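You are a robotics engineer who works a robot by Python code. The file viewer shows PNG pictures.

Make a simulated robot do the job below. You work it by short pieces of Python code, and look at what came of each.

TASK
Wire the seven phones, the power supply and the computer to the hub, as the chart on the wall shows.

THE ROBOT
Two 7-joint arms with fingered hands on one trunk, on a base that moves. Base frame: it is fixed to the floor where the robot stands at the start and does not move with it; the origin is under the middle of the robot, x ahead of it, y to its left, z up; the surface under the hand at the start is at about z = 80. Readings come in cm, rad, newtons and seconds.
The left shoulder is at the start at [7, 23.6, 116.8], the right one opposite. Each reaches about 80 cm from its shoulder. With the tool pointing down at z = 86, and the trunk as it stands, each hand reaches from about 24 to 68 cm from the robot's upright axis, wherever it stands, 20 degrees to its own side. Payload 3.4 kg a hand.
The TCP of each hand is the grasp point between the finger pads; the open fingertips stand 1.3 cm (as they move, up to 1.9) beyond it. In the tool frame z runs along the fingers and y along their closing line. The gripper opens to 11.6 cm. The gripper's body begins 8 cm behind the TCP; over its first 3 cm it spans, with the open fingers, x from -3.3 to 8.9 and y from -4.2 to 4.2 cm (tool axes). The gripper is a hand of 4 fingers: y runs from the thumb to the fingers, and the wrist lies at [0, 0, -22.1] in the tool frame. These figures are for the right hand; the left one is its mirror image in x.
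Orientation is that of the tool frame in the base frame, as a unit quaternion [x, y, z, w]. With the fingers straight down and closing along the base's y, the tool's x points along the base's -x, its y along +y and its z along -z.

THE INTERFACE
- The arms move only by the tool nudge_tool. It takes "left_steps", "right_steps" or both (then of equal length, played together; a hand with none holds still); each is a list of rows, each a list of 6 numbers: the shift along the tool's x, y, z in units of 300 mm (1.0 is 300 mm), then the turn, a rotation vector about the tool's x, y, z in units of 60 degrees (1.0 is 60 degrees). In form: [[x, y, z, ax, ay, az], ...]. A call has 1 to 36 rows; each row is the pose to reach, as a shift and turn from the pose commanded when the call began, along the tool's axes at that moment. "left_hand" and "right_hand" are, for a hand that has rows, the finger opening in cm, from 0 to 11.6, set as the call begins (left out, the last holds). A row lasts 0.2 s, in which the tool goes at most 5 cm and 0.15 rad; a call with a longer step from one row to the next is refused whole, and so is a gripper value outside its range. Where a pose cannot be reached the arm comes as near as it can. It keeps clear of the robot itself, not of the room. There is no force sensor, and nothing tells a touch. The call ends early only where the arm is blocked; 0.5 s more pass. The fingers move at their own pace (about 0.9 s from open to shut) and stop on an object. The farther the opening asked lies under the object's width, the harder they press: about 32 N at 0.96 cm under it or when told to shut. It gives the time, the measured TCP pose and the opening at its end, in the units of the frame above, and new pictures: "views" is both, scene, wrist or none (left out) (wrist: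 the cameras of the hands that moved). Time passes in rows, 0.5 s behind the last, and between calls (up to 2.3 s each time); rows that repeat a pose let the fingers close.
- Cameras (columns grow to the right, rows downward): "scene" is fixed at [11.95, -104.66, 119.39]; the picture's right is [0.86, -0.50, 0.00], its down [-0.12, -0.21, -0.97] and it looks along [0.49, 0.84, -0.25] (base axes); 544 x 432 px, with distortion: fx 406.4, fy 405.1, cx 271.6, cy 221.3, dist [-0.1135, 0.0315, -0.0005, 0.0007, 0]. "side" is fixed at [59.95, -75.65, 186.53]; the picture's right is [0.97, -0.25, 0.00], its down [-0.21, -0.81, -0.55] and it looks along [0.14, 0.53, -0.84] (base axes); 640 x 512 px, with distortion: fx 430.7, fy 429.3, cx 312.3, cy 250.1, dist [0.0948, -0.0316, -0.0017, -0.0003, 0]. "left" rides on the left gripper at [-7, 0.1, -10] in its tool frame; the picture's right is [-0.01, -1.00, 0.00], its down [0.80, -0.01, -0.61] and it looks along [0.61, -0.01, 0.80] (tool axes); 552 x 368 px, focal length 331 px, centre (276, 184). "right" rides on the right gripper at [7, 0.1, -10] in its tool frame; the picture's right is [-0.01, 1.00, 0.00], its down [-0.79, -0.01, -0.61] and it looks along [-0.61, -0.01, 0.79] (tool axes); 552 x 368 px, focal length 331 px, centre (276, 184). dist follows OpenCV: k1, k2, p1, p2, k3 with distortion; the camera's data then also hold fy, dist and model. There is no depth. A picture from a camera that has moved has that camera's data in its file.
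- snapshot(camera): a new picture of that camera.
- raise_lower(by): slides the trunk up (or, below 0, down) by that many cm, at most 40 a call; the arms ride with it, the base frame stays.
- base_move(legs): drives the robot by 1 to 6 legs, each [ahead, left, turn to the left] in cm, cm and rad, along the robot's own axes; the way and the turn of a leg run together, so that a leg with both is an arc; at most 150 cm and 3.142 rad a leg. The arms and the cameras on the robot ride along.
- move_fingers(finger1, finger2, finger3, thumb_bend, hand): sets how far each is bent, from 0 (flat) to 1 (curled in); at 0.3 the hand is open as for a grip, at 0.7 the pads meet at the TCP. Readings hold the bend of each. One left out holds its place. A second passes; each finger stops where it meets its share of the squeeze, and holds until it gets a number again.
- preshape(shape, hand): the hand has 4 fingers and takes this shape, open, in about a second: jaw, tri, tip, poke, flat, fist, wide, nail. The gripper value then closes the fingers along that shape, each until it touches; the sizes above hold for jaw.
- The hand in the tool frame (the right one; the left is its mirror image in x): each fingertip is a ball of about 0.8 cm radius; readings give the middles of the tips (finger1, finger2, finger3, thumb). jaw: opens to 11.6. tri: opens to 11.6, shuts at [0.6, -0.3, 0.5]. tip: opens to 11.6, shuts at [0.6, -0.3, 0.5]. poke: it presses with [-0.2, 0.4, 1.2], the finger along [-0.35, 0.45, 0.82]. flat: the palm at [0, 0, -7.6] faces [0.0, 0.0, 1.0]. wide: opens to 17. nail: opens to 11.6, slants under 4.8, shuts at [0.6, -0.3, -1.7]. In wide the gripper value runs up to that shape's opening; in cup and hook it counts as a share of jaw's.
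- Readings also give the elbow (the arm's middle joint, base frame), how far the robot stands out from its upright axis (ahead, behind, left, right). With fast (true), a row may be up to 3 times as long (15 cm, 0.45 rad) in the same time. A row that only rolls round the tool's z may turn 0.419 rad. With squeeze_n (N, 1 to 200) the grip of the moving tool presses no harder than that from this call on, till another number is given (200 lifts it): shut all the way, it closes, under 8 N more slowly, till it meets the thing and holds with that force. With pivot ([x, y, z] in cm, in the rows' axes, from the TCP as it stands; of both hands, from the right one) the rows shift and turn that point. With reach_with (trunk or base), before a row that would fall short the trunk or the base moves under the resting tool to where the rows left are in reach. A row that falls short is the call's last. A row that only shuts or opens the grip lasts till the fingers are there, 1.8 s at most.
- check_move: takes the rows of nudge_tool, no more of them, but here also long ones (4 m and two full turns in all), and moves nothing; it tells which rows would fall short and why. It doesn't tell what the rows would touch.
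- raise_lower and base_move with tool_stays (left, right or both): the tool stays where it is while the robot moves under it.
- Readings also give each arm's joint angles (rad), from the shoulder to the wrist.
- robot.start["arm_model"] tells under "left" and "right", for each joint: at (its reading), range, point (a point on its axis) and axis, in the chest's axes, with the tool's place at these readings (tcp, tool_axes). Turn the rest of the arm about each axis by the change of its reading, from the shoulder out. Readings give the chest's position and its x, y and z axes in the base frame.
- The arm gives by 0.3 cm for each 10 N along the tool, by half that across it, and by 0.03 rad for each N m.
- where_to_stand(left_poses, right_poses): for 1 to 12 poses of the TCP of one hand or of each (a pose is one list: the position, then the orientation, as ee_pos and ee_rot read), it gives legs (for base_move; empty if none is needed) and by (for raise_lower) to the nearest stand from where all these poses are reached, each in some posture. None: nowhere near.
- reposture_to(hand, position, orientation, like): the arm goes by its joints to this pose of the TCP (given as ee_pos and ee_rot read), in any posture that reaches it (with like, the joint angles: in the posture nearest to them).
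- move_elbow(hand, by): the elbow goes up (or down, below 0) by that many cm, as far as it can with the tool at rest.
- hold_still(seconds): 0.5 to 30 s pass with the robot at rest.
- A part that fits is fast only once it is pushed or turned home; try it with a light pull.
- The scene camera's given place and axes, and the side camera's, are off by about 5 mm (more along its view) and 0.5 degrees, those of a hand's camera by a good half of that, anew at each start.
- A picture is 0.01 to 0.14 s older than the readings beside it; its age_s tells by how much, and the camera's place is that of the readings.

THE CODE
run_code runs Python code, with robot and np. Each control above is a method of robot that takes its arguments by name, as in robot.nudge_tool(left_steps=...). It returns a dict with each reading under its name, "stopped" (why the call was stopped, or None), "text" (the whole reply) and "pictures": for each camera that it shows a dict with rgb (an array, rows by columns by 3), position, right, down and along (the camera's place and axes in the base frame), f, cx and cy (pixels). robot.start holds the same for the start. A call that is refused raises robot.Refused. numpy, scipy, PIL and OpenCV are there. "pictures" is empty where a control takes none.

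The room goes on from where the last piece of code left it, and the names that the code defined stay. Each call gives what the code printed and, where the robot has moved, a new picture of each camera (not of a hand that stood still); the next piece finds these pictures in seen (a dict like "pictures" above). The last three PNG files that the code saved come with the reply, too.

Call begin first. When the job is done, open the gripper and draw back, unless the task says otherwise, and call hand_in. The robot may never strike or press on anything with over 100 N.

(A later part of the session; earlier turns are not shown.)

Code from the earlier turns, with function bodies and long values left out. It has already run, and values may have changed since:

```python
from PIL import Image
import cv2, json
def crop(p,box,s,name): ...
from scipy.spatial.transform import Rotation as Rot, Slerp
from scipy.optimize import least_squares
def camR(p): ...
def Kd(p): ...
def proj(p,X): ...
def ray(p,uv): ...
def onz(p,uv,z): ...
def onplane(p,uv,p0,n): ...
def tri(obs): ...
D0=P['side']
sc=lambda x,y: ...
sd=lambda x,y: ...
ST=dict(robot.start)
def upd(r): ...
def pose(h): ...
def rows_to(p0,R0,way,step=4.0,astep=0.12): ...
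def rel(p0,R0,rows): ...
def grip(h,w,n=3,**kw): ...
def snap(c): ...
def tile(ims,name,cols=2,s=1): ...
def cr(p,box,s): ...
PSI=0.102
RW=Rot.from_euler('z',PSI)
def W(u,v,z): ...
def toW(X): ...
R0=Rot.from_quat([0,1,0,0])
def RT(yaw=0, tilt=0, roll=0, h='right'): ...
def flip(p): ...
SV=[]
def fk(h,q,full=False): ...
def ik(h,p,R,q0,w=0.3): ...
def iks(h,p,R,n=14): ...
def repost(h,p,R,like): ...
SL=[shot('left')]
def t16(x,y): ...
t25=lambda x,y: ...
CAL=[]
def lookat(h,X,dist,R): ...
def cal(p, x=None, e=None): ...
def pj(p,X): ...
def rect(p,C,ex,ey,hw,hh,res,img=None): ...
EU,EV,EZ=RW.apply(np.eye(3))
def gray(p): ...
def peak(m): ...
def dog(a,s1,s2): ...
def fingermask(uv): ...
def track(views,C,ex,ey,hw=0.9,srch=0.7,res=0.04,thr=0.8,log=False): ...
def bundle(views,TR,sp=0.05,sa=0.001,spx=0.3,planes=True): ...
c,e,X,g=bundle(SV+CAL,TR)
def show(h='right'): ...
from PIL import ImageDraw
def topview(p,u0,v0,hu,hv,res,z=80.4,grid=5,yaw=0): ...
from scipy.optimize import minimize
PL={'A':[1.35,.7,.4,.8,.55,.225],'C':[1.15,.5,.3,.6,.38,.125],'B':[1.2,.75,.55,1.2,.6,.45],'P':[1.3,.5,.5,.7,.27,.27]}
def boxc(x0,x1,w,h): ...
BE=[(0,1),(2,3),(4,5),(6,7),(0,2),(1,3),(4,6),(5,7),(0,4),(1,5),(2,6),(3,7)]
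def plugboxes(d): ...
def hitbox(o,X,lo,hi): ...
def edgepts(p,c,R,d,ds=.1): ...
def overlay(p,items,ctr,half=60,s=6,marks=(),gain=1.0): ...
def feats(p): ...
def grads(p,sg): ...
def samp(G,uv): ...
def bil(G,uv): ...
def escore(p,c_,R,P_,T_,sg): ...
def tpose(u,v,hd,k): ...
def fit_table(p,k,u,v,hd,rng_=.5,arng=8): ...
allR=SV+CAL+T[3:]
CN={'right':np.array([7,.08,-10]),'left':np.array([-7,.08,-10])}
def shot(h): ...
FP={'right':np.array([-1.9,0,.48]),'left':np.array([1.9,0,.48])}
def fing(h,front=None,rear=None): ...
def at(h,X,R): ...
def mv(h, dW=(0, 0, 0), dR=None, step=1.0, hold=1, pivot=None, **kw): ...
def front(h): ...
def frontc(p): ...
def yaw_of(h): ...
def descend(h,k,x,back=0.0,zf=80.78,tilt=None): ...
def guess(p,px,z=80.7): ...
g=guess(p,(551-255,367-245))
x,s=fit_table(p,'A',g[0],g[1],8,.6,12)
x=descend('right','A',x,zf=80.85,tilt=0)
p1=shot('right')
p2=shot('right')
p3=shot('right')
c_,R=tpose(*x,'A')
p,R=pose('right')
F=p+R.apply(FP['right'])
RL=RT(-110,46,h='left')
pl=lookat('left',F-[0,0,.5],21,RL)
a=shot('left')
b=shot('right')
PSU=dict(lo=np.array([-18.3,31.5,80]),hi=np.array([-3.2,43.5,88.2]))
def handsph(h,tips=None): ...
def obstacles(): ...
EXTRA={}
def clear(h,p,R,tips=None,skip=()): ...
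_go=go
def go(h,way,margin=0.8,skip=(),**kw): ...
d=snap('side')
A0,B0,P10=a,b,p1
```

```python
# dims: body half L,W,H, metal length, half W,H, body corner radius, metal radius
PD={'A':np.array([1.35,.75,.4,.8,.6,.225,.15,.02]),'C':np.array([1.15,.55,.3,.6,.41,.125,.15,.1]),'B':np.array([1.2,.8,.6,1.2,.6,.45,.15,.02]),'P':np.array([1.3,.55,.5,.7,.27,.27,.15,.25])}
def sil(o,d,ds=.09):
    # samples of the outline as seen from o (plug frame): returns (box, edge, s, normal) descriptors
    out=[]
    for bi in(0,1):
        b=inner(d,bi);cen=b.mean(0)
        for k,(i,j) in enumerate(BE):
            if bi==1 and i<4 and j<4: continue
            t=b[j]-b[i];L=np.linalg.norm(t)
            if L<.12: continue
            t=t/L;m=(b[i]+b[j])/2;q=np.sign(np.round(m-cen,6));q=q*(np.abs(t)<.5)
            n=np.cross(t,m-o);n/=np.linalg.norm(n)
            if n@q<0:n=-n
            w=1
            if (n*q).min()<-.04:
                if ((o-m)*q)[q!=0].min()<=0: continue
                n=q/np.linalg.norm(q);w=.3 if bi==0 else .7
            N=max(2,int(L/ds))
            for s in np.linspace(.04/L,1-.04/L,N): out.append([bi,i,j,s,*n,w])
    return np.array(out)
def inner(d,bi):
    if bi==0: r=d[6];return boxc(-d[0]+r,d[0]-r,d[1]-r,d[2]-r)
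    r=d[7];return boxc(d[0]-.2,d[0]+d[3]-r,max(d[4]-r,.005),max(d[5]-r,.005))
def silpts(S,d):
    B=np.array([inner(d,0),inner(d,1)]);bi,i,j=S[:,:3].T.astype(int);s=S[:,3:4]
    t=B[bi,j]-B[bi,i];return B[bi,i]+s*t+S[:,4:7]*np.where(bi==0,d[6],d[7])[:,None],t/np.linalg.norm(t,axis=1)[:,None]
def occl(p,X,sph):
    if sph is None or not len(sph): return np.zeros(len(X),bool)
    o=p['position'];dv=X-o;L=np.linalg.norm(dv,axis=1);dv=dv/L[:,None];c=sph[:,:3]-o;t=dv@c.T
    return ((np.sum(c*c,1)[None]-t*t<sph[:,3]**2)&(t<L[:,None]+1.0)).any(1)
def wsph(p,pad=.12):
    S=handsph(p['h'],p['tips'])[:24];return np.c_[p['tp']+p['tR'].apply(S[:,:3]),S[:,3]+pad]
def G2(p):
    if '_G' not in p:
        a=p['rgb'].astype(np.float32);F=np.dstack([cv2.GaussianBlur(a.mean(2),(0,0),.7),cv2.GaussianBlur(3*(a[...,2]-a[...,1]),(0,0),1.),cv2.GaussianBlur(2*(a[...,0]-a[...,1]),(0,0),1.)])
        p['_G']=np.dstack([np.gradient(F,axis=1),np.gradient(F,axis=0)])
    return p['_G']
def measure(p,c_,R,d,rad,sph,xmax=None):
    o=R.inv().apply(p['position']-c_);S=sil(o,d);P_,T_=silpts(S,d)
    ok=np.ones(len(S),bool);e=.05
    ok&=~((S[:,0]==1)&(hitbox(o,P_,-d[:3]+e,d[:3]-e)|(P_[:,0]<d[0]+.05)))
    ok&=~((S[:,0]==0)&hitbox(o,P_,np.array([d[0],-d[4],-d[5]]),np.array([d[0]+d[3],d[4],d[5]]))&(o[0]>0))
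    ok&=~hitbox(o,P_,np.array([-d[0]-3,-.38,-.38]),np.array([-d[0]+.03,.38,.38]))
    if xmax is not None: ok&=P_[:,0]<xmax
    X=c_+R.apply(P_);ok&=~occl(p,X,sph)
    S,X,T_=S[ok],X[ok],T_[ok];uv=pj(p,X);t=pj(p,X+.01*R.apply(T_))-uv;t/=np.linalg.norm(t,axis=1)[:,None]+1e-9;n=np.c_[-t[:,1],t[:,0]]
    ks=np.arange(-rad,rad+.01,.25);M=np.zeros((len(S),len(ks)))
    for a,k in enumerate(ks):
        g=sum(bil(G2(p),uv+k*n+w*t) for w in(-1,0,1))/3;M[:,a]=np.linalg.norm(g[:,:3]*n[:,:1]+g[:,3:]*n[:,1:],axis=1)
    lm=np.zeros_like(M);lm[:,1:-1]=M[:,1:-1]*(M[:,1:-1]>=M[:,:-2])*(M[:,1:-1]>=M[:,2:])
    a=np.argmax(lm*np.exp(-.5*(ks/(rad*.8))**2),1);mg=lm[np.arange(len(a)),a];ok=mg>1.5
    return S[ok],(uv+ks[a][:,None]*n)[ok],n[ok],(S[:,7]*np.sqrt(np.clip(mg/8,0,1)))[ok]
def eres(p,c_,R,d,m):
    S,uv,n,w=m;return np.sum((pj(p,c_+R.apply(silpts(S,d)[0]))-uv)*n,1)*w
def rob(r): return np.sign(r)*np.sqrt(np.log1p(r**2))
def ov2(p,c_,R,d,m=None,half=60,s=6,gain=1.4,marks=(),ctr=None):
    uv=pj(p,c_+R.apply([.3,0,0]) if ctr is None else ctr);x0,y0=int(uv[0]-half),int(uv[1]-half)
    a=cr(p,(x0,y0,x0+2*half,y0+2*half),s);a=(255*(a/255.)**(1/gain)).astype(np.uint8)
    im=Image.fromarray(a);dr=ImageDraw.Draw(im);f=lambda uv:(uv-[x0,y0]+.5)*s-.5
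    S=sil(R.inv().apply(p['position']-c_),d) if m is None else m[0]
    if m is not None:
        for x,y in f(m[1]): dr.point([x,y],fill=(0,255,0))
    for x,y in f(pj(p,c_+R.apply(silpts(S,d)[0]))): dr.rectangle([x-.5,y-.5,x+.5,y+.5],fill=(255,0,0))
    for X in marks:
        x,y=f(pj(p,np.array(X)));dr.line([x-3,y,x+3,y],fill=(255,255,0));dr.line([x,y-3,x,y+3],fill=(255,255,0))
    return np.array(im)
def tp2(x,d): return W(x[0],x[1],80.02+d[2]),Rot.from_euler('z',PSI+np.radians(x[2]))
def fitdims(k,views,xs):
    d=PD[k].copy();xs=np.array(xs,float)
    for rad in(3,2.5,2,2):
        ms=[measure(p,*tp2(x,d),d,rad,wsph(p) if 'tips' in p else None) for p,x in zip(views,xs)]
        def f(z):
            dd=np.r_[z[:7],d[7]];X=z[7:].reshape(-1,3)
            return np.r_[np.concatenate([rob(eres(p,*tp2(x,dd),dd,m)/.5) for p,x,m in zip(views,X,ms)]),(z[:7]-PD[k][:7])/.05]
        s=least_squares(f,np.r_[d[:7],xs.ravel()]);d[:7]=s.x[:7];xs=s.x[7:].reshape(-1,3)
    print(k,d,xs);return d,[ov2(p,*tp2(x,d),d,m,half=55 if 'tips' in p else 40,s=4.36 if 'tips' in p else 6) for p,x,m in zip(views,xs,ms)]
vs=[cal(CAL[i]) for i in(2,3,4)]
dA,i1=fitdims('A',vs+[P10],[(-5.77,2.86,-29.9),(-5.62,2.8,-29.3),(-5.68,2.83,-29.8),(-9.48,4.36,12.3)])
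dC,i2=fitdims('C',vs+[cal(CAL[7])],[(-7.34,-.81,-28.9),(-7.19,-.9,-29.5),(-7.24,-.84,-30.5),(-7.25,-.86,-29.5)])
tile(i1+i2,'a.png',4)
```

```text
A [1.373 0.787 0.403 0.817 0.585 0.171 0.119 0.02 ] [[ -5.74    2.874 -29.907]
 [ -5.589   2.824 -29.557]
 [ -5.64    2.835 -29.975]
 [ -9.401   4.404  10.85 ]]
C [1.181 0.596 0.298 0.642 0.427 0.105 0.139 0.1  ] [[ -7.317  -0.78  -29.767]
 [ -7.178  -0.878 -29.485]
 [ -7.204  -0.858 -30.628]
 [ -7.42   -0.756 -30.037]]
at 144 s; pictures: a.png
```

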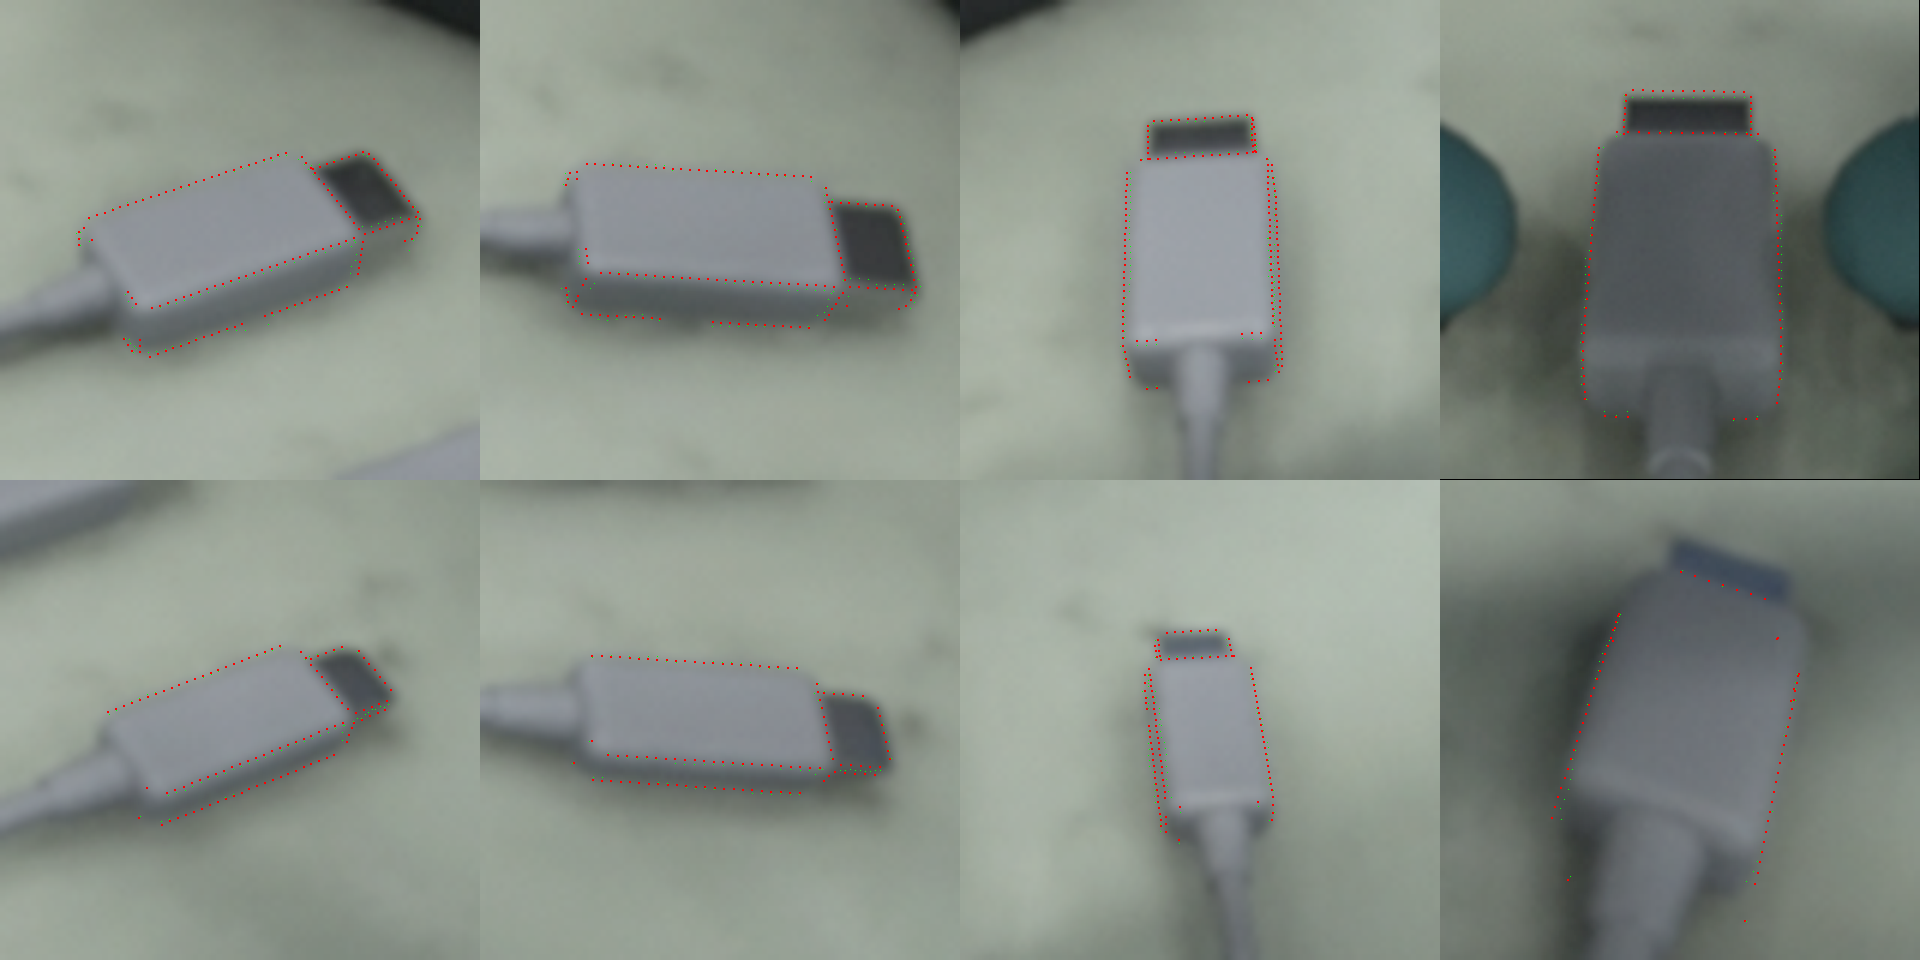

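```python
PD['A']=np.array([1.35,.78,.4,.82,.59,.21,.13,.02]);PD['C']=np.array([1.17,.6,.3,.65,.42,.12,.14,.1])
RP={'right':R0,'left':Rot.from_quat([1,0,0,0])}
def hpose(p,y):
    # y: plug centre (forward,left,up) from the front-pair point, and roll,pitch(nose down +),yaw in degrees
    h=p['h'];Rb=p['tR']*RP[h]
    return p['tp']+p['tR'].apply(FP[h])+Rb.apply(y[:3]),Rb*Rot.from_euler('xyz',y[3:],degrees=True)
def fit_hand(p,k,y0=None,sg=(.25,.2,.12,8,8,6),rads=(5,3,2,1.5),xmax=None,ymean=None):
    d=PD[k];y0=np.array([0,0,-.45,0,0,0.]) if y0 is None else np.array(y0,float);y=y0.copy();sph=wsph(p)
    ym=y0 if ymean is None else ymean
    for rad in rads:
        m=measure(p,*hpose(p,y),d,rad,sph,xmax)
        s=least_squares(lambda y:np.r_[rob(eres(p,*hpose(p,y),d,m)/(rad/4))*.5,(y-ym)/sg],y,x_scale=np.array(sg));y=s.x
    sd=np.sqrt(np.diag(np.linalg.inv(s.jac.T@s.jac)))
    return y,m,sd,np.sqrt(np.mean(eres(p,*hpose(p,y),d,m)**2))
ims=[]
for p in (p2,p3,B0):
    y,m,sd,rms=fit_hand(p,'A');print(y,sd,rms);ims.append(ov2(p,*hpose(p,y),PD['A'],m,55,5))
c_,R=hpose(B0,y)
ims.append(ov2(A0,c_,R,PD['A'],None,40,6.9))
a=shot('left');b=shot('right');y,m,sd,rms=fit_hand(b,'A');print(y,sd,rms)
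c_,R=hpose(b,y)
ims.append(ov2(a,c_,R,PD['A'],None,40,6.9))
tile(ims,'a.png',3)
```

```text
[-0.001 -0.063 -0.427 -0.701  1.469 -1.427] [0.059 0.007 0.062 1.355 0.64  0.303] 0.4429451500316128
[ 0.137 -0.082 -0.536 -1.419  1.322 -1.155] [0.052 0.006 0.055 1.154 0.566 0.199] 0.3494152923134436
[ 0.099 -0.032 -0.476 -2.058  0.703 -1.706] [0.054 0.006 0.056 1.123 0.594 0.218] 0.5099216894083277
[ 0.079 -0.081 -0.495 -2.418  0.816 -1.812] [0.053 0.006 0.055 1.101 0.572 0.222] 0.5160327089671608
at 144 s; pictures: a.png
```

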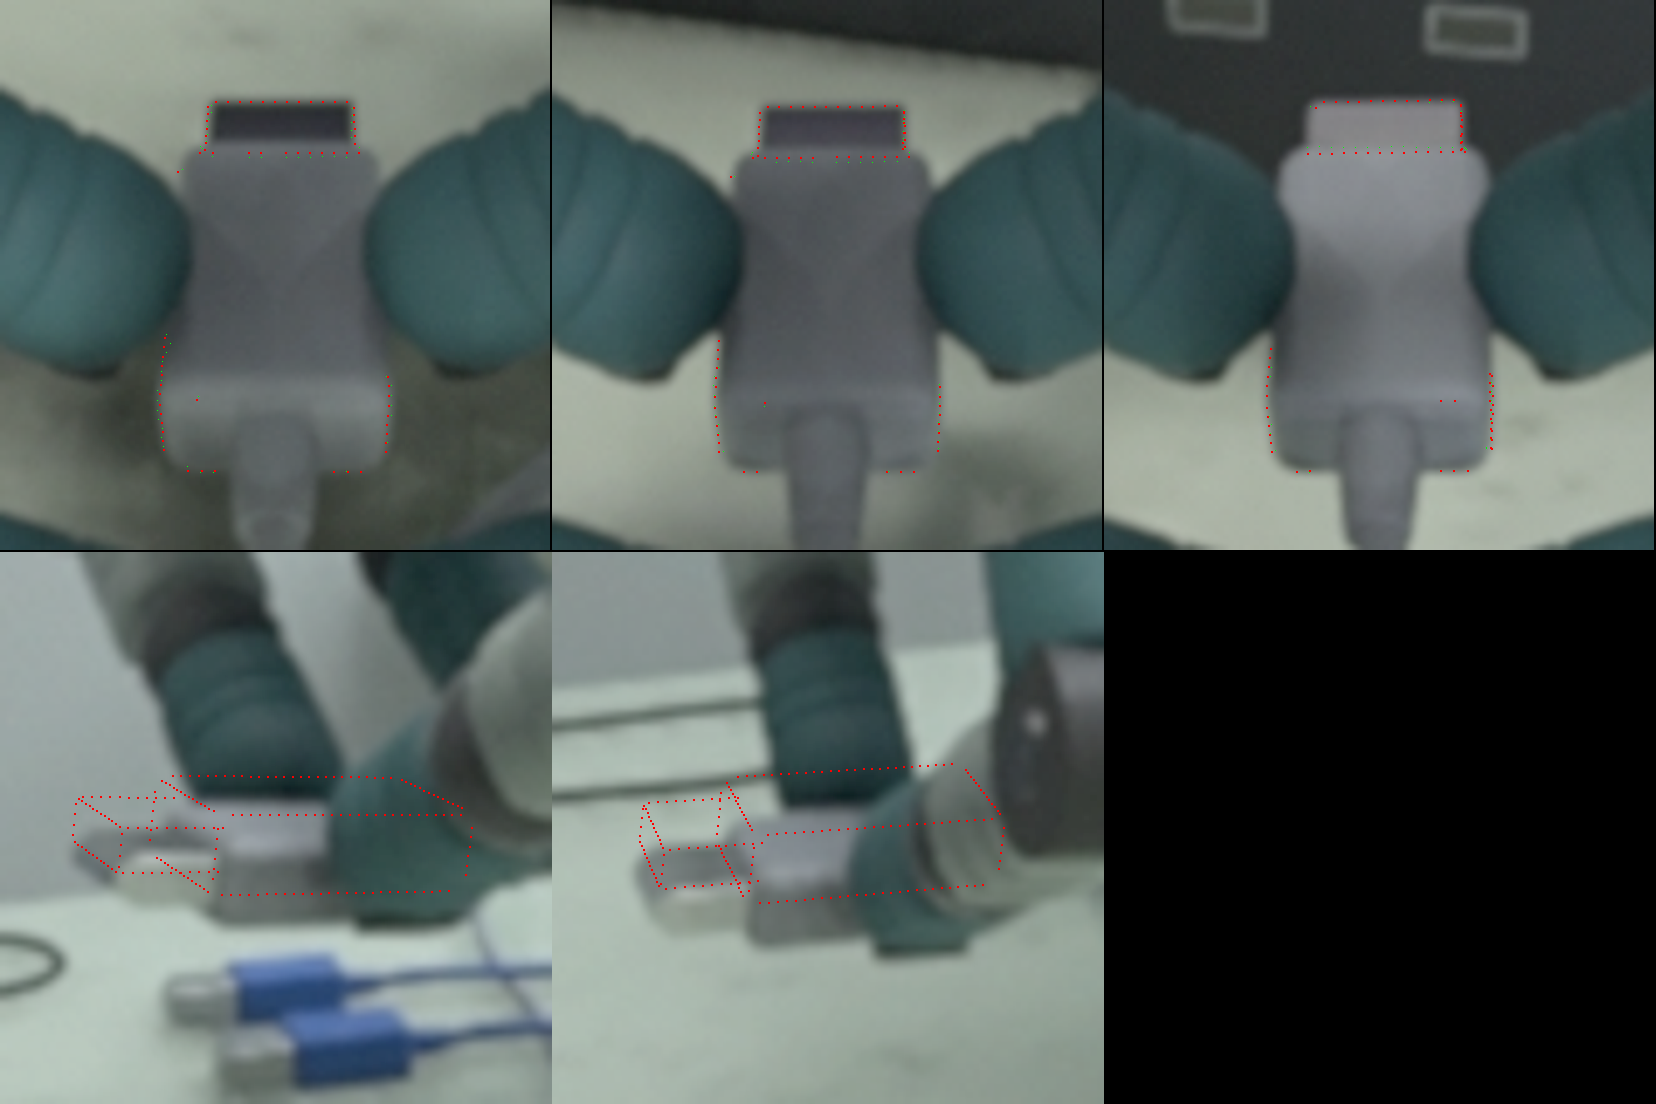

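```python
def faceu(v): return -0.708-0.008*v
def front_view(p,u,v,z,hv,hz,res,grid=1,gain=1.5):
    a,uv=rect(p,W(u,v,z),-EV+0.008*EU,-EZ,hv,hz,res);a=(255*(a/255.)**(1/gain)).astype(np.uint8)
    im=Image.fromarray(a);d=ImageDraw.Draw(im);cy,cx=(np.array(a.shape[:2])-1)/2
    if grid:
        for zz in np.arange(np.ceil((z-hz)/grid)*grid,z+hz,grid):
            y=cy-(zz-z)/res;d.text((2,y-5),'%g'%zz,fill=(255,255,0))
            for vv in np.arange(np.ceil((v-hv)/grid)*grid,v+hv,grid):
                x=cx-(vv-v)/res;d.line([x-2,y,x+2,y],fill=(255,0,0));d.line([x,y-2,x,y+2],fill=(255,0,0))
        for vv in np.arange(np.ceil((v-hv)/grid)*grid,v+hv,grid):
            x=cx-(vv-v)/res;d.text((x-5,2),'%g'%vv,fill=(255,255,0))
    return np.array(im)
VV=[cal(p,c['right'],e[i]) for i,p in enumerate(SV+CAL)]
tile([front_view(VV[i],faceu(vv),vv,88.5,2.5,6,.015) for i,vv in ((0,1.5),(1,8),(2,8),(4,8),(4,1.5))],'a.png',5)
for i in (0,1,2,4): print(toW(VV[i]['position']))
```

```text
[-19.131  -5.025  96.065]
[-18.021   6.302  93.362]
[-19.586  13.839  95.784]
[-31.134   0.032 117.827]
at 144 s; pictures: a.png
```

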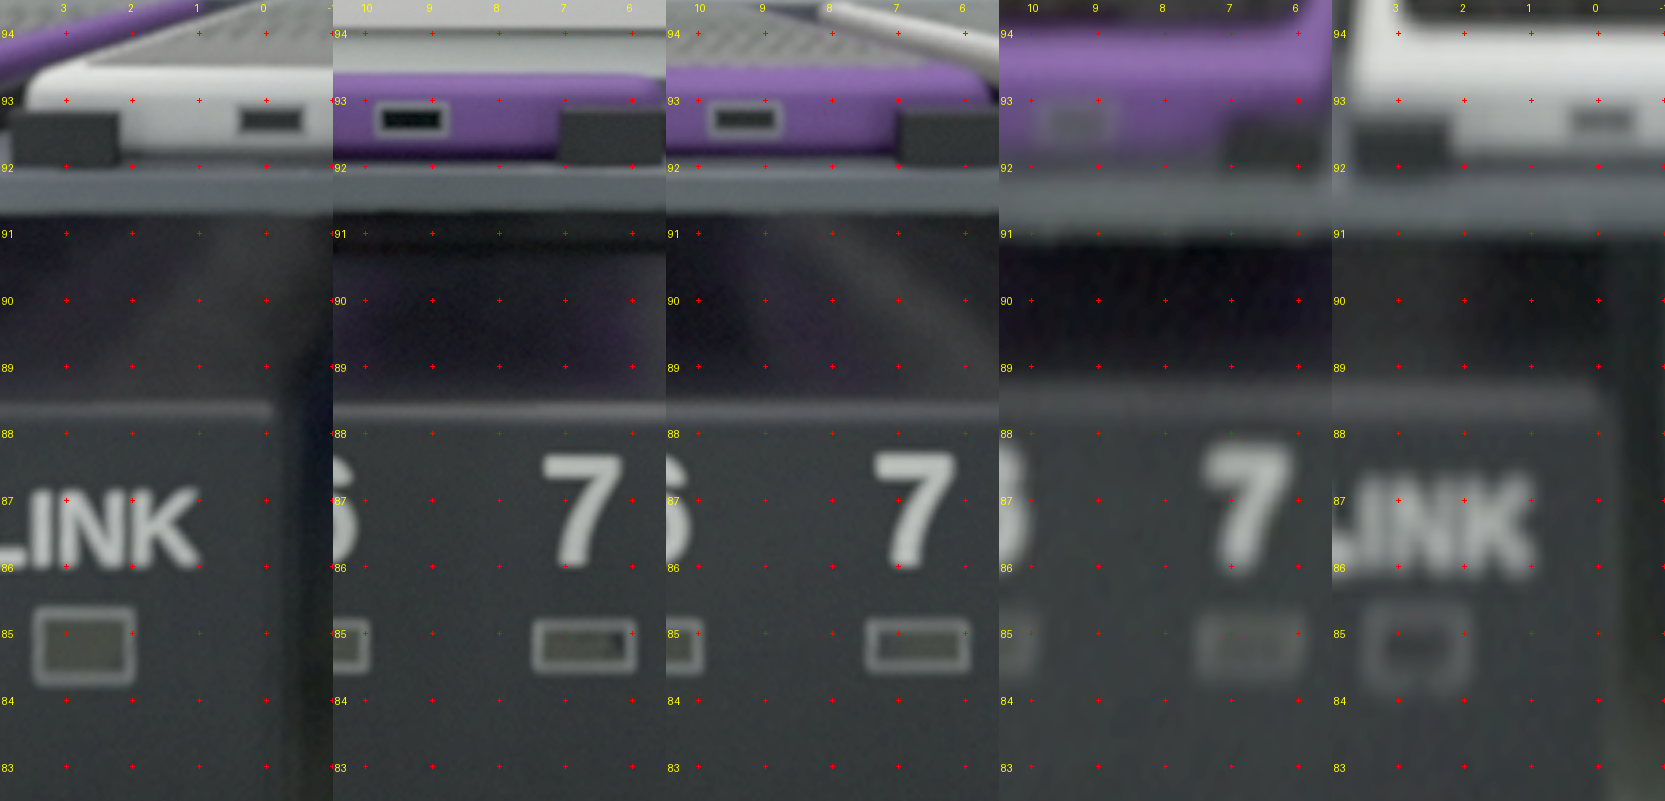

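```python
def obstacles():
    return {'table':([-42,-29,70],[20,120,80]),'hub':([-.8,-13.5,80],[19,18,88.5]),'hub2':([-.95,18,80],[19,38,88.5]),'shelf':([-1.3,-15.5,91.4],[19,18,92]),'shelf2':([-1.55,18,91.4],[19,54,92]),'phones':([-1.0,-14,92],[19,52,93.4]),
     'legL':([-1,52,80],[19,53.5,91]),'legR':([-.5,-15.5,80],[19,-14,91]),'wall':([19,-200,0],[30,200,300]),'psu':(PSU['lo'],PSU['hi']),**EXTRA}
SOCK={'H%d'%i:dict(k='A',v=34.7-4*i,z=84.82) for i in range(1,8)}
SOCK.update(HL=dict(k='B',v=2.7,z=84.82),CL=dict(k='B',v=-7.5,z=84.82),HP=dict(k='P',v=34.7,z=84.82))
for i,n in enumerate(['brown','white','purple','pink','yellow','orange','red']): SOCK[n]=dict(k='C',v=-9.48+9.4*i,z=92.72)
for s_ in SOCK.values(): s_['u']=faceu(s_['v']);s_['hd']=0.46
RIM={'A':(.705,.335),'B':(.70,.53),'C':(.51,.21)}
def plugmask(p,uv,c_,R,d,pad=2.0):
    m=np.zeros((368,552),np.uint8)
    for b in (boxc(-d[0],d[0],d[1],d[2]),boxc(d[0],d[0]+d[3],d[4],d[5]),boxc(-d[0]-6,-d[0],.35,.35)):
        cv2.fillConvexPoly(m,cv2.convexHull(np.round(pj(p,c_+R.apply(b))*16).astype(np.int32)),255,shift=4)
    dist=cv2.distanceTransform(255-m,cv2.DIST_L2,3)
    return cv2.remap(dist,uv[...,0],uv[...,1],cv2.INTER_LINEAR)<pad
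def axes(S):
    Rs=Rot.from_euler('z',PSI+np.radians(S['hd']));return Rs.apply(np.eye(3))
def rim_tmpl(k,a,b):
    if k=='P': return -1/(1+np.exp((np.hypot(a,b)-.33)/.03))
    w,hh=RIM[k];sd=np.maximum(np.abs(a)-w,np.abs(b)-hh)
    return np.exp(-.5*(sd/.06)**2),1/(1+np.exp(sd/.025))
def find_rim(p,S,plug=None,srch=.45,res=.02,dv=0):
    en,el,ez=axes(S);C=W(S['u'],S['v'],S['z'])+dv*el;k=S['k'];w,hh=RIM.get(k,(.4,.4))
    hw,hz=w+.22,hh+.22
    a,uv=rect(p,C,el,ez,hw+srch,hz+srch,res,gray(p))
    A=np.arange(-int((hw+srch)/res),int((hw+srch)/res)+1)*res;B=np.arange(-int((hz+srch)/res),int((hz+srch)/res)+1)*res
    X=C+A[None,:,None]*el+B[:,None,None]*ez
    ok=~occl(p,X.reshape(-1,3),wsph(p) if 'tips' in p else None).reshape(a.shape)&(uv[...,1]>1)&(uv[...,1]<366)
    if plug is not None: ok&=~plugmask(p,uv,*plug)
    def score(x,st=1):
        aa=A[None,::st]-x[0]+0*B[::st,None];bb=B[::st,None]-x[1]+0*A[None,::st]
        wt=np.clip((hw-np.abs(aa))/.05,0,1)*np.clip((hz-np.abs(bb))/.05,0,1);tot=wt.sum();wt=wt*ok[::st,::st];m=wt>0
        if wt.sum()<.25*tot: return 0,0
        T_=rim_tmpl(k,aa[m],bb[m]);T_=[T_] if k=='P' else list(T_)
        M=np.c_[np.array(T_).T,np.ones(m.sum()),bb[m]]*np.sqrt(wt[m])[:,None];y=a[::st,::st][m]*np.sqrt(wt[m])
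        co=np.linalg.lstsq(M,y,rcond=None)[0];c0=np.linalg.lstsq(M[:,-2:],y,rcond=None)[0]
        return 1-np.sum((M@co-y)**2)/np.sum((M[:,-2:]@c0-y)**2),wt.sum()/tot
    g=np.arange(-srch,srch+.01,.06);x=max((score((i,j),2)[0],(i,j)) for i in g for j in g)[1]
    s=minimize(lambda x:-score(x)[0],x,method='Nelder-Mead',options=dict(initial_simplex=np.r_[[x],x+.03*np.eye(2)],xatol=.002,fatol=1e-4))
    return C+s.x[0]*el+s.x[1]*ez,score(s.x)
def tipof(c_,R,k): return c_+R.apply([PD[k][0]+PD[k][3],0,0])
def rimpts(X,S):
    en,el,ez=axes(S);w,hh=RIM.get(S['k'],(.3,.3));return [X+i*w*el+j*hh*ez for i in(-1,1) for j in(-1,1)]
def place(h,k,y,S,gap,up=0.0,dz=0):
    # tool pose that puts the held plug's tip `gap` before the socket, nose up by `up` degrees
    en,el,ez=axes(S);Rp=Rot.from_euler('z',PSI+np.radians(S['hd']))*Rot.from_euler('y',-up,degrees=True)
    Rb=Rp*Rot.from_euler('xyz',y[3:],degrees=True).inv();Rt=Rb*RP[h].inv()
    c_=W(S['u'],S['v'],S['z']+dz)-gap*en-Rp.apply([PD[k][0]+PD[k][3],0,0])
    return c_-Rb.apply(y[:3])-Rt.apply(FP[h]),Rt
def look(h,name,y,refit=True,show=True,nb=False):
    S=SOCK[name];k=S['k'];p=shot(h);m=None
    if refit: y,m,sd,rms=fit_hand(p,k,y,rads=(3,2,1.5),sg=(.1,.15,.06,4,3,4))
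    c_,R=hpose(p,y);X,sc_=find_rim(p,S,(c_,R,PD[k]));E=axes(S)
    off=E@(tipof(c_,R,k)-X);ang=(Rot.from_matrix(E.T).inv()*R).as_euler('xyz',degrees=True)
    print(name,'tip-socket',off,'ang',ang.round(1),'rim',np.round(sc_,2),(E@(X-W(S['u'],S['v'],S['z'])))[1:],'y',y.round(2))
    if nb:
        for dv in(-8,-4,4,8): X2,s2=find_rim(p,S,(c_,R,PD[k]),dv=dv);print('   nb',dv,(E@(X2-X))[1:],np.round(s2,2))
    return dict(p=p,y=y,off=off,ang=ang,X=X,sc=sc_,im=ov2(p,c_,R,PD[k],m,50,6,marks=rimpts(X,S),ctr=tipof(c_,R,k)-R.apply([.6,0,0])))
go('left',(W(-20,36,104),RT(-70,35,h='left')))
go('right',place('right','A',y,SOCK['H6'],1.5,1),step=2,hold=2,margin=.3)
L=look('right','H6',y,nb=True);tile([L['im']],'a.png',1)
```

```text
off target left [ 0.03 -0.28  0.42] 0.007 ["left joints allow a turn about the tool's z of: [1.571, -4.363]"]
H6 tip-socket [-1.498  0.132 -0.021] ang [0.1 1.6 0.8] rim [0.89 1.  ] [ 0.043 -0.04 ] y [ 0.14 -0.09 -0.47 -2.25  3.36 -1.34]
   nb -8 [-7.593  0.49 ] [0 0]
   nb -4 [-3.567  0.195] [0.2  0.25]
   nb 4 [3.844 0.155] [0.79 0.25]
   nb 8 [8.407 0.49 ] [0 0]
at 149 s; pictures: scene, right, left, side, a.png
```

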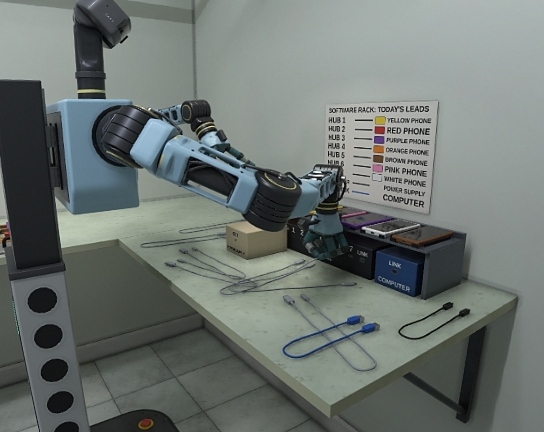

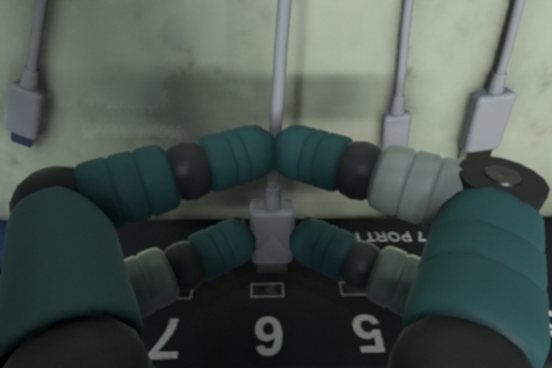

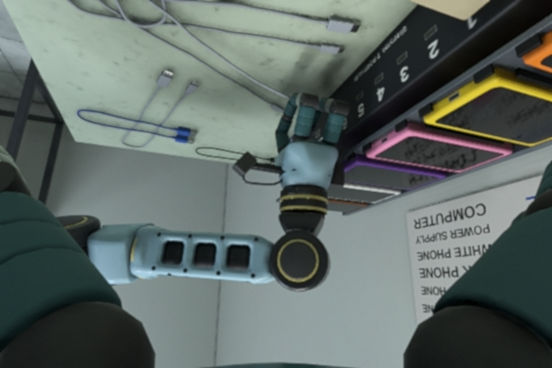

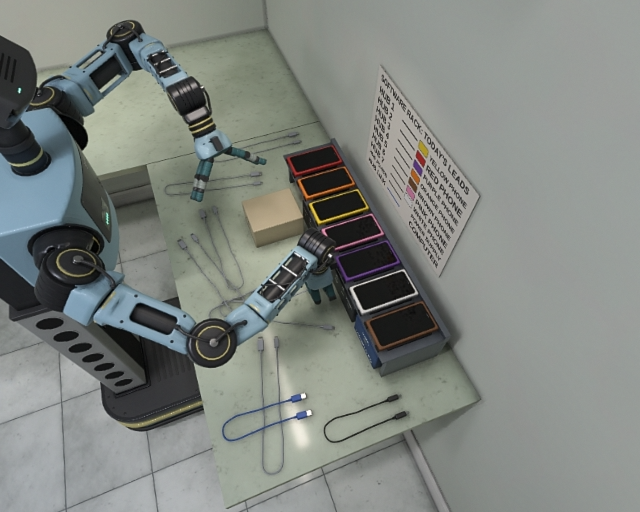

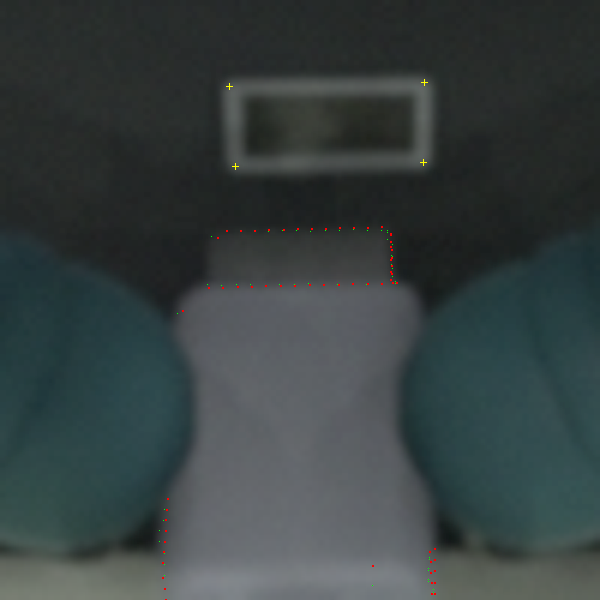

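```python
def step_to(h,name,L,gap,ang=False,up=1.0,lat=True,step=.25,dz=0.,**kw):
    S=SOCK[name];E=axes(S);d=np.array([-gap,0,dz])-L['off']
    if not lat: d[1:]=0
    dR=None;p=L['p'];pv=p['tR'].inv().apply(tipof(*hpose(p,L['y']),S['k'])-p['tp'])
    if ang:
        Rs=Rot.from_matrix(E.T);dR=Rs*Rot.from_euler('y',-up,degrees=True)*hpose(p,L['y'])[1].inv()
    return mv(h,RW.inv().apply(d@E),dR,step=step,hold=1,pivot=pv,**kw)
y=np.array([.11,-.085,-.49,-2.2,1.8,-1.5]);ims=[]
L=look('right','H6',y,refit=False)
step_to('right','H6',L,0.9,ang=True,up=1.5);L=look('right','H6',y,refit=False);ims.append(L['im'])
step_to('right','H6',L,0.3);L=look('right','H6',y,refit=False);ims.append(L['im'])
step_to('right','H6',L,0.3);L=look('right','H6',y,refit=False);ims.append(L['im'])
mv('right',(.6,0,0),step=.15);L=look('right','H6',y,refit=False);ims.append(L['im'])
print(clear('right',*pose('right')),ST['right_fingertips'])
tile(ims,'a.png',2)
```

```text
H6 tip-socket [-1.523  0.124  0.021] ang [0.1 0.1 0.6] rim [0.9 1. ] [ 0.043 -0.04 ] y [ 0.11 -0.08 -0.49 -2.2   1.8  -1.5 ]
H6 tip-socket [-0.907 -0.072 -0.003] ang [-0.  -1.4 -0.1] rim [0.89 0.84] [-0.002 -0.051] y [ 0.11 -0.08 -0.49 -2.2   1.8  -1.5 ]
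H6 tip-socket [-0.347 -0.061  0.046] ang [ 0.1 -1.4  0. ] rim [0.84 0.49] [-0.005 -0.048] y [ 0.11 -0.08 -0.49 -2.2   1.8  -1.5 ]
H6 tip-socket [-0.104  0.047 -0.095] ang [ 0.1 -1.4  0. ] rim [0.84 0.47] [-0.01   0.003] y [ 0.11 -0.08 -0.49 -2.2   1.8  -1.5 ]
H6 tip-socket [-0.019  0.003  0.025] ang [ 0.1 -1.4  0. ] rim [0.9  0.29] [ 0.075 -0.057] y [ 0.11 -0.08 -0.49 -2.2   1.8  -1.5 ]
(np.float64(-0.3), 'phones') [[1.92, 0.68, -1.69], [-1.83, 1.35, -1.76], [-1.87, -1.33, -1.67], [1.9, -0.67, -1.7]]
at 153 s; pictures: scene, right, side, a.png
```

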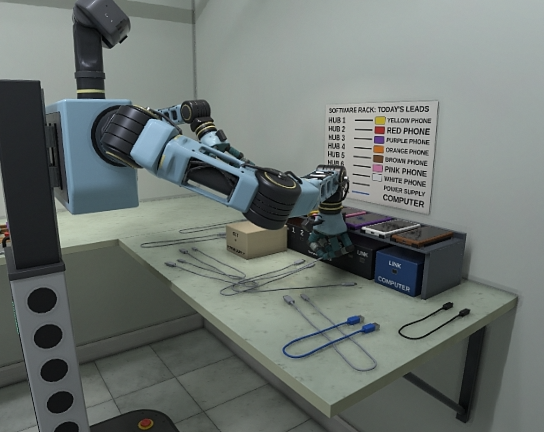

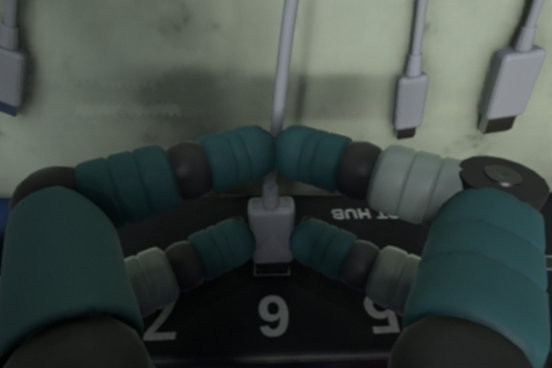

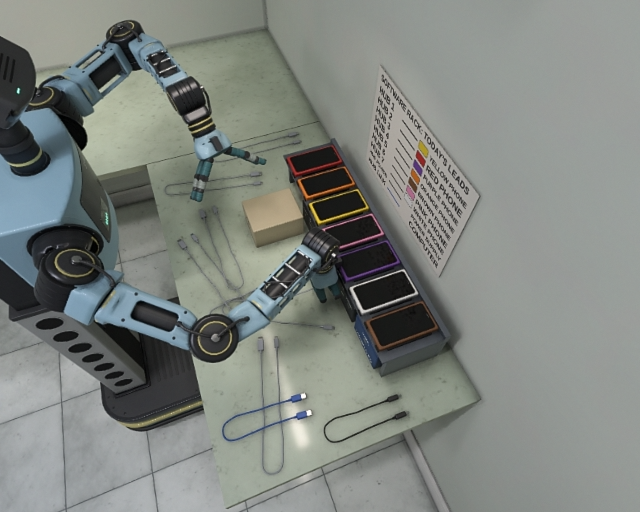

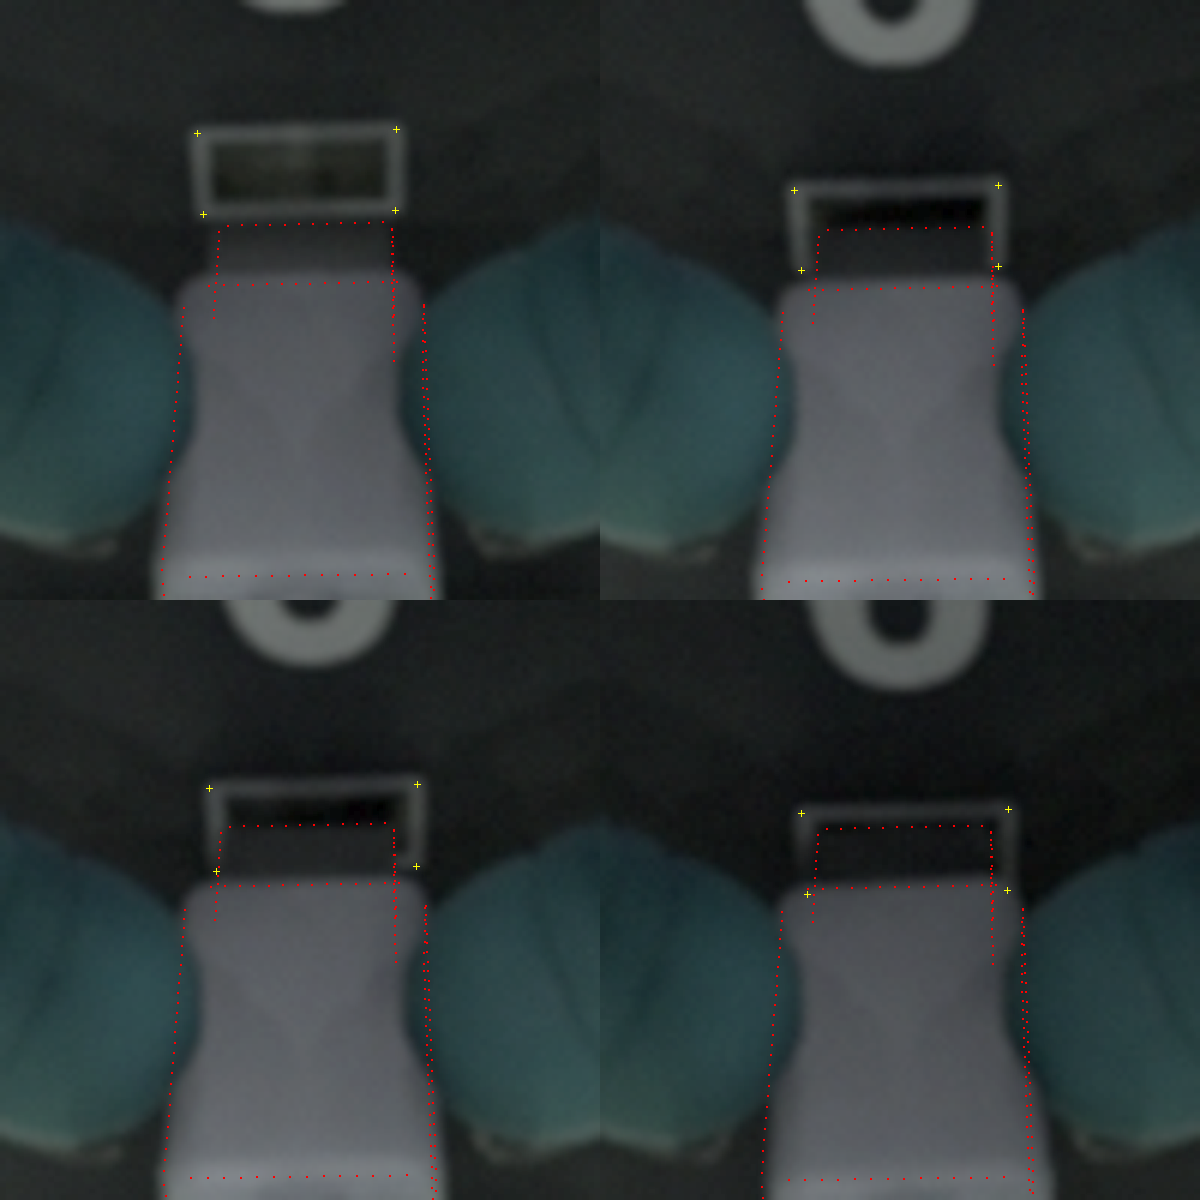

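```python
F=W(-2,10.7,90);RL=RT(-80,25,h='left');pl=lookat('left',F,26,RL);print(toW(pl),clear('left',pl,RL))
go('left',(pl,RL),hold=1)
a=shot('left');print(toW(a['position']))
tile([overlay(a,[],F,110,5,[],1.5)],'a.png',1)
```

```text
[-4.195 22.974 95.959] (np.float64(2.16), 'phones')
off target left [-0.27  0.24 -0.68] 0.006 ["left joints allow a turn about the tool's z of: [0.873, -5.236]"]
[ -6.219  33.517 101.67 ]
at 155 s; pictures: scene, left, side, a.png
```

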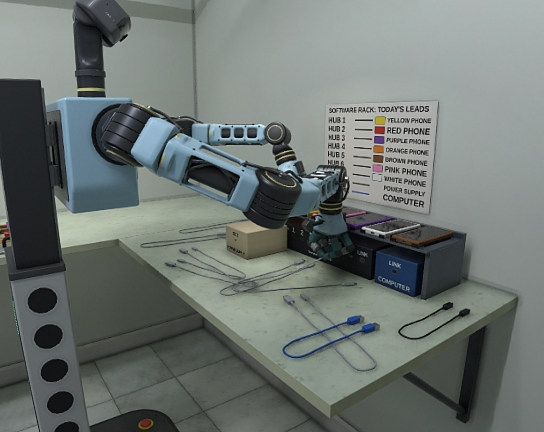

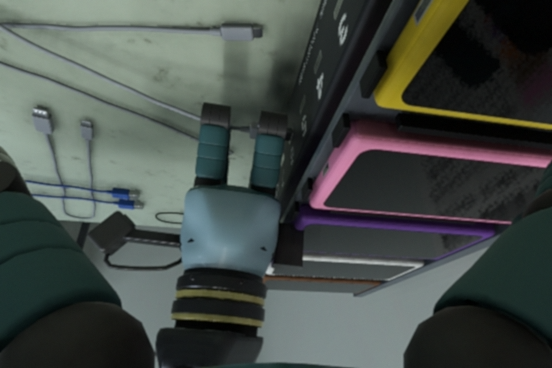

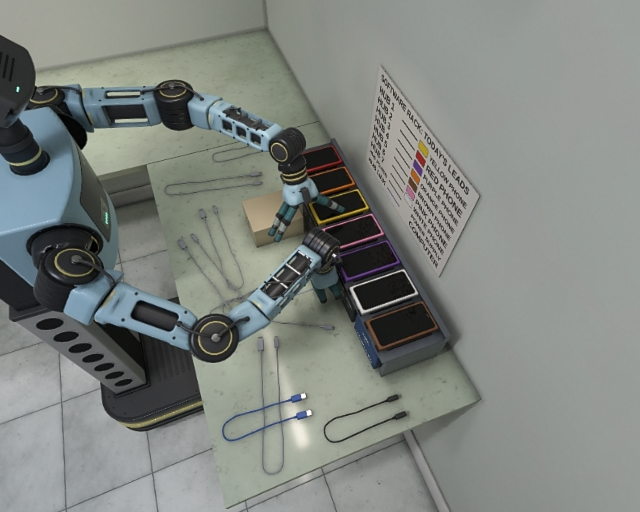

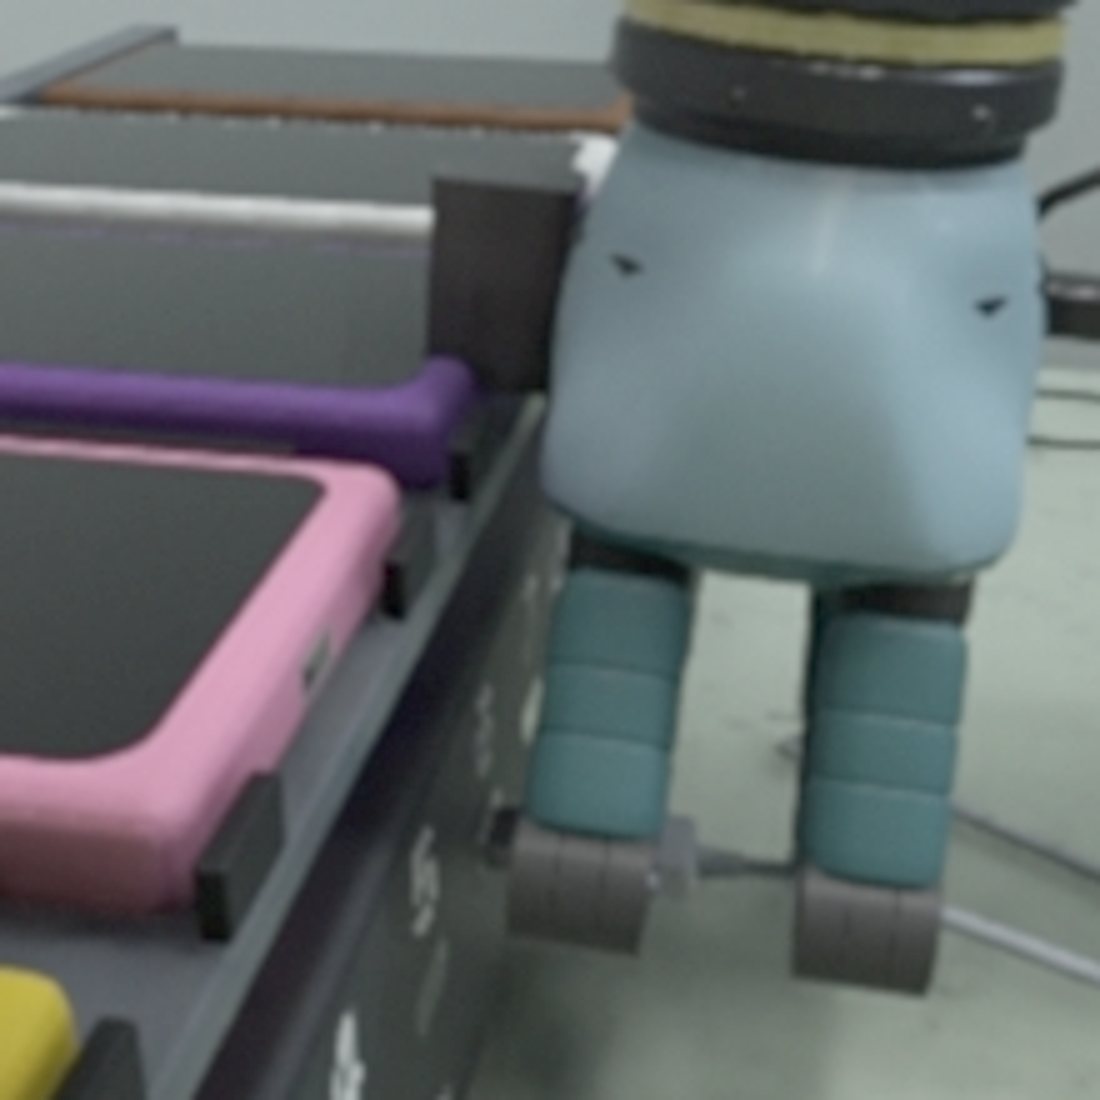

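```python
RC={}
for h,ps in (('right',allR),('left',SL)):
    RC[h]=Rot.concatenate([p['tR'].inv()*Rot.from_matrix(camR(p).T) for p in ps]).mean()
def shot(h):
    q=flip(snap(h)); q['tp0'],q['tR0']=pose(h); q['h']=h
    q['tR']=Rot.from_matrix(camR(q).T)*RC[h].inv()
    q['tp']=np.array(q['position'])-q['tR'].apply(CN[h]); q['tips']=np.array(ST[h+'_fingertips'])
    return cal(q)
def shifted(p,d):
    q=dict(p);q['position']=p['position']+d;q['tp']=p['tp']+d;return q
def facemask(p,X,uv,plug):
    ok=~occl(p,X.reshape(-1,3),wsph(p,.3)).reshape(X.shape[:2])&(uv[...,1]>2)&(uv[...,1]<365)&(uv[...,0]>2)&(uv[...,0]<549)
    if plug is not None: ok&=~plugmask(p,uv,*plug,pad=5)
    return ok
def mkref(p,S,plug=None,hv=6,z0=-1,z1=3.4,res=.04):
    en,el,ez=axes(S);C=W(S['u'],S['v'],S['z'])
    A=np.arange(-hv,hv,res);B=np.arange(z0,z1,res);X=C+A[None,:,None]*el+B[:,None,None]*ez;uv=pj(p,X).astype(np.float32)
    a=cv2.remap(np.log(gray(p)+10),uv[...,0],uv[...,1],cv2.INTER_CUBIC)
    return dict(X=X,a=a,ok=facemask(p,X,uv,plug))
def mdog(a,ok,s):
    w=ok.astype(np.float32);g=lambda s:cv2.GaussianBlur(a*w,(0,0),s)/(cv2.GaussianBlur(w,(0,0),s)+1e-3)
    return g(s)-g(8)
def track_ref(p,ref,plug=None,su=.07):
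    G=np.log(gray(p)+10);X=ref['X'];d=np.zeros(3)
    for sg in(3,1.2):
        uv=pj(p,X-d).astype(np.float32);ok=cv2.erode((ref['ok']&facemask(shifted(p,d),X,uv,plug)).astype(np.uint8),np.ones((3,3)))>0
        b=mdog(ref['a'],ok,sg)[ok];nb=np.linalg.norm(b)
        def f(dd):
            uv=pj(p,X-dd).astype(np.float32);a=mdog(cv2.remap(G,uv[...,0],uv[...,1],cv2.INTER_CUBIC),ok,sg)[ok]
            return np.r_[(a/np.linalg.norm(a)-b/nb)*40,(dd@EU)/su]
        J=lambda dd:np.array([(f(dd+e)-f(dd-e))/.04 for e in .02*np.eye(3)]).T
        s=least_squares(f,d,jac=J,max_nfev=12);d=s.x
    return shifted(p,d),RW.inv().apply(d),1-np.sum(s.fun[:-1]**2)/1600/2
S=SOCK['H6'];pa=shot('right');ya,m,sd,rms=fit_hand(pa,'A',y,rads=(3,2,1.5),xmax=1.4);print(ya,sd)
ref=mkref(pa,S,(*hpose(pa,ya),PD['A']))
ims=[ov2(pa,*hpose(pa,ya),PD['A'],m,55,6,gain=1.8)]
mv('right',(.3,0,0),step=.1);pb=shot('right');yb,m,sd,rms=fit_hand(pb,'A',y,rads=(4,3,2,1.5),xmax=1.4);print(yb,sd)
pb,d,sc_=track_ref(pb,ref,(*hpose(pb,yb),PD['A']));print(d,sc_,'hand moved',toW(pb['tp'])-toW(pa['tp']),ST['right_fingertips'])
ims.append(ov2(pb,*hpose(pb,yb),PD['A'],m,55,6,gain=1.8));tile(ims,'a.png')
```

```text
[-0.094 -0.116 -0.324 -7.055  2.185  0.882] [0.059 0.025 0.054 1.319 0.969 1.345]
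[ 0.051 -0.096 -0.5   -9.693  1.478  3.453] [0.057 0.023 0.061 1.694 2.576 1.379]
[0.044 0.017 0.079] 0.991147300718822 hand moved [ 0.262 -0.061  0.005] [[1.92, 0.68, -1.69], [-1.91, 1.11, -1.96], [-1.98, -1.39, -1.83], [1.9, -0.67, -1.7]]
at 157 s; pictures: scene, right, side, a.png
```

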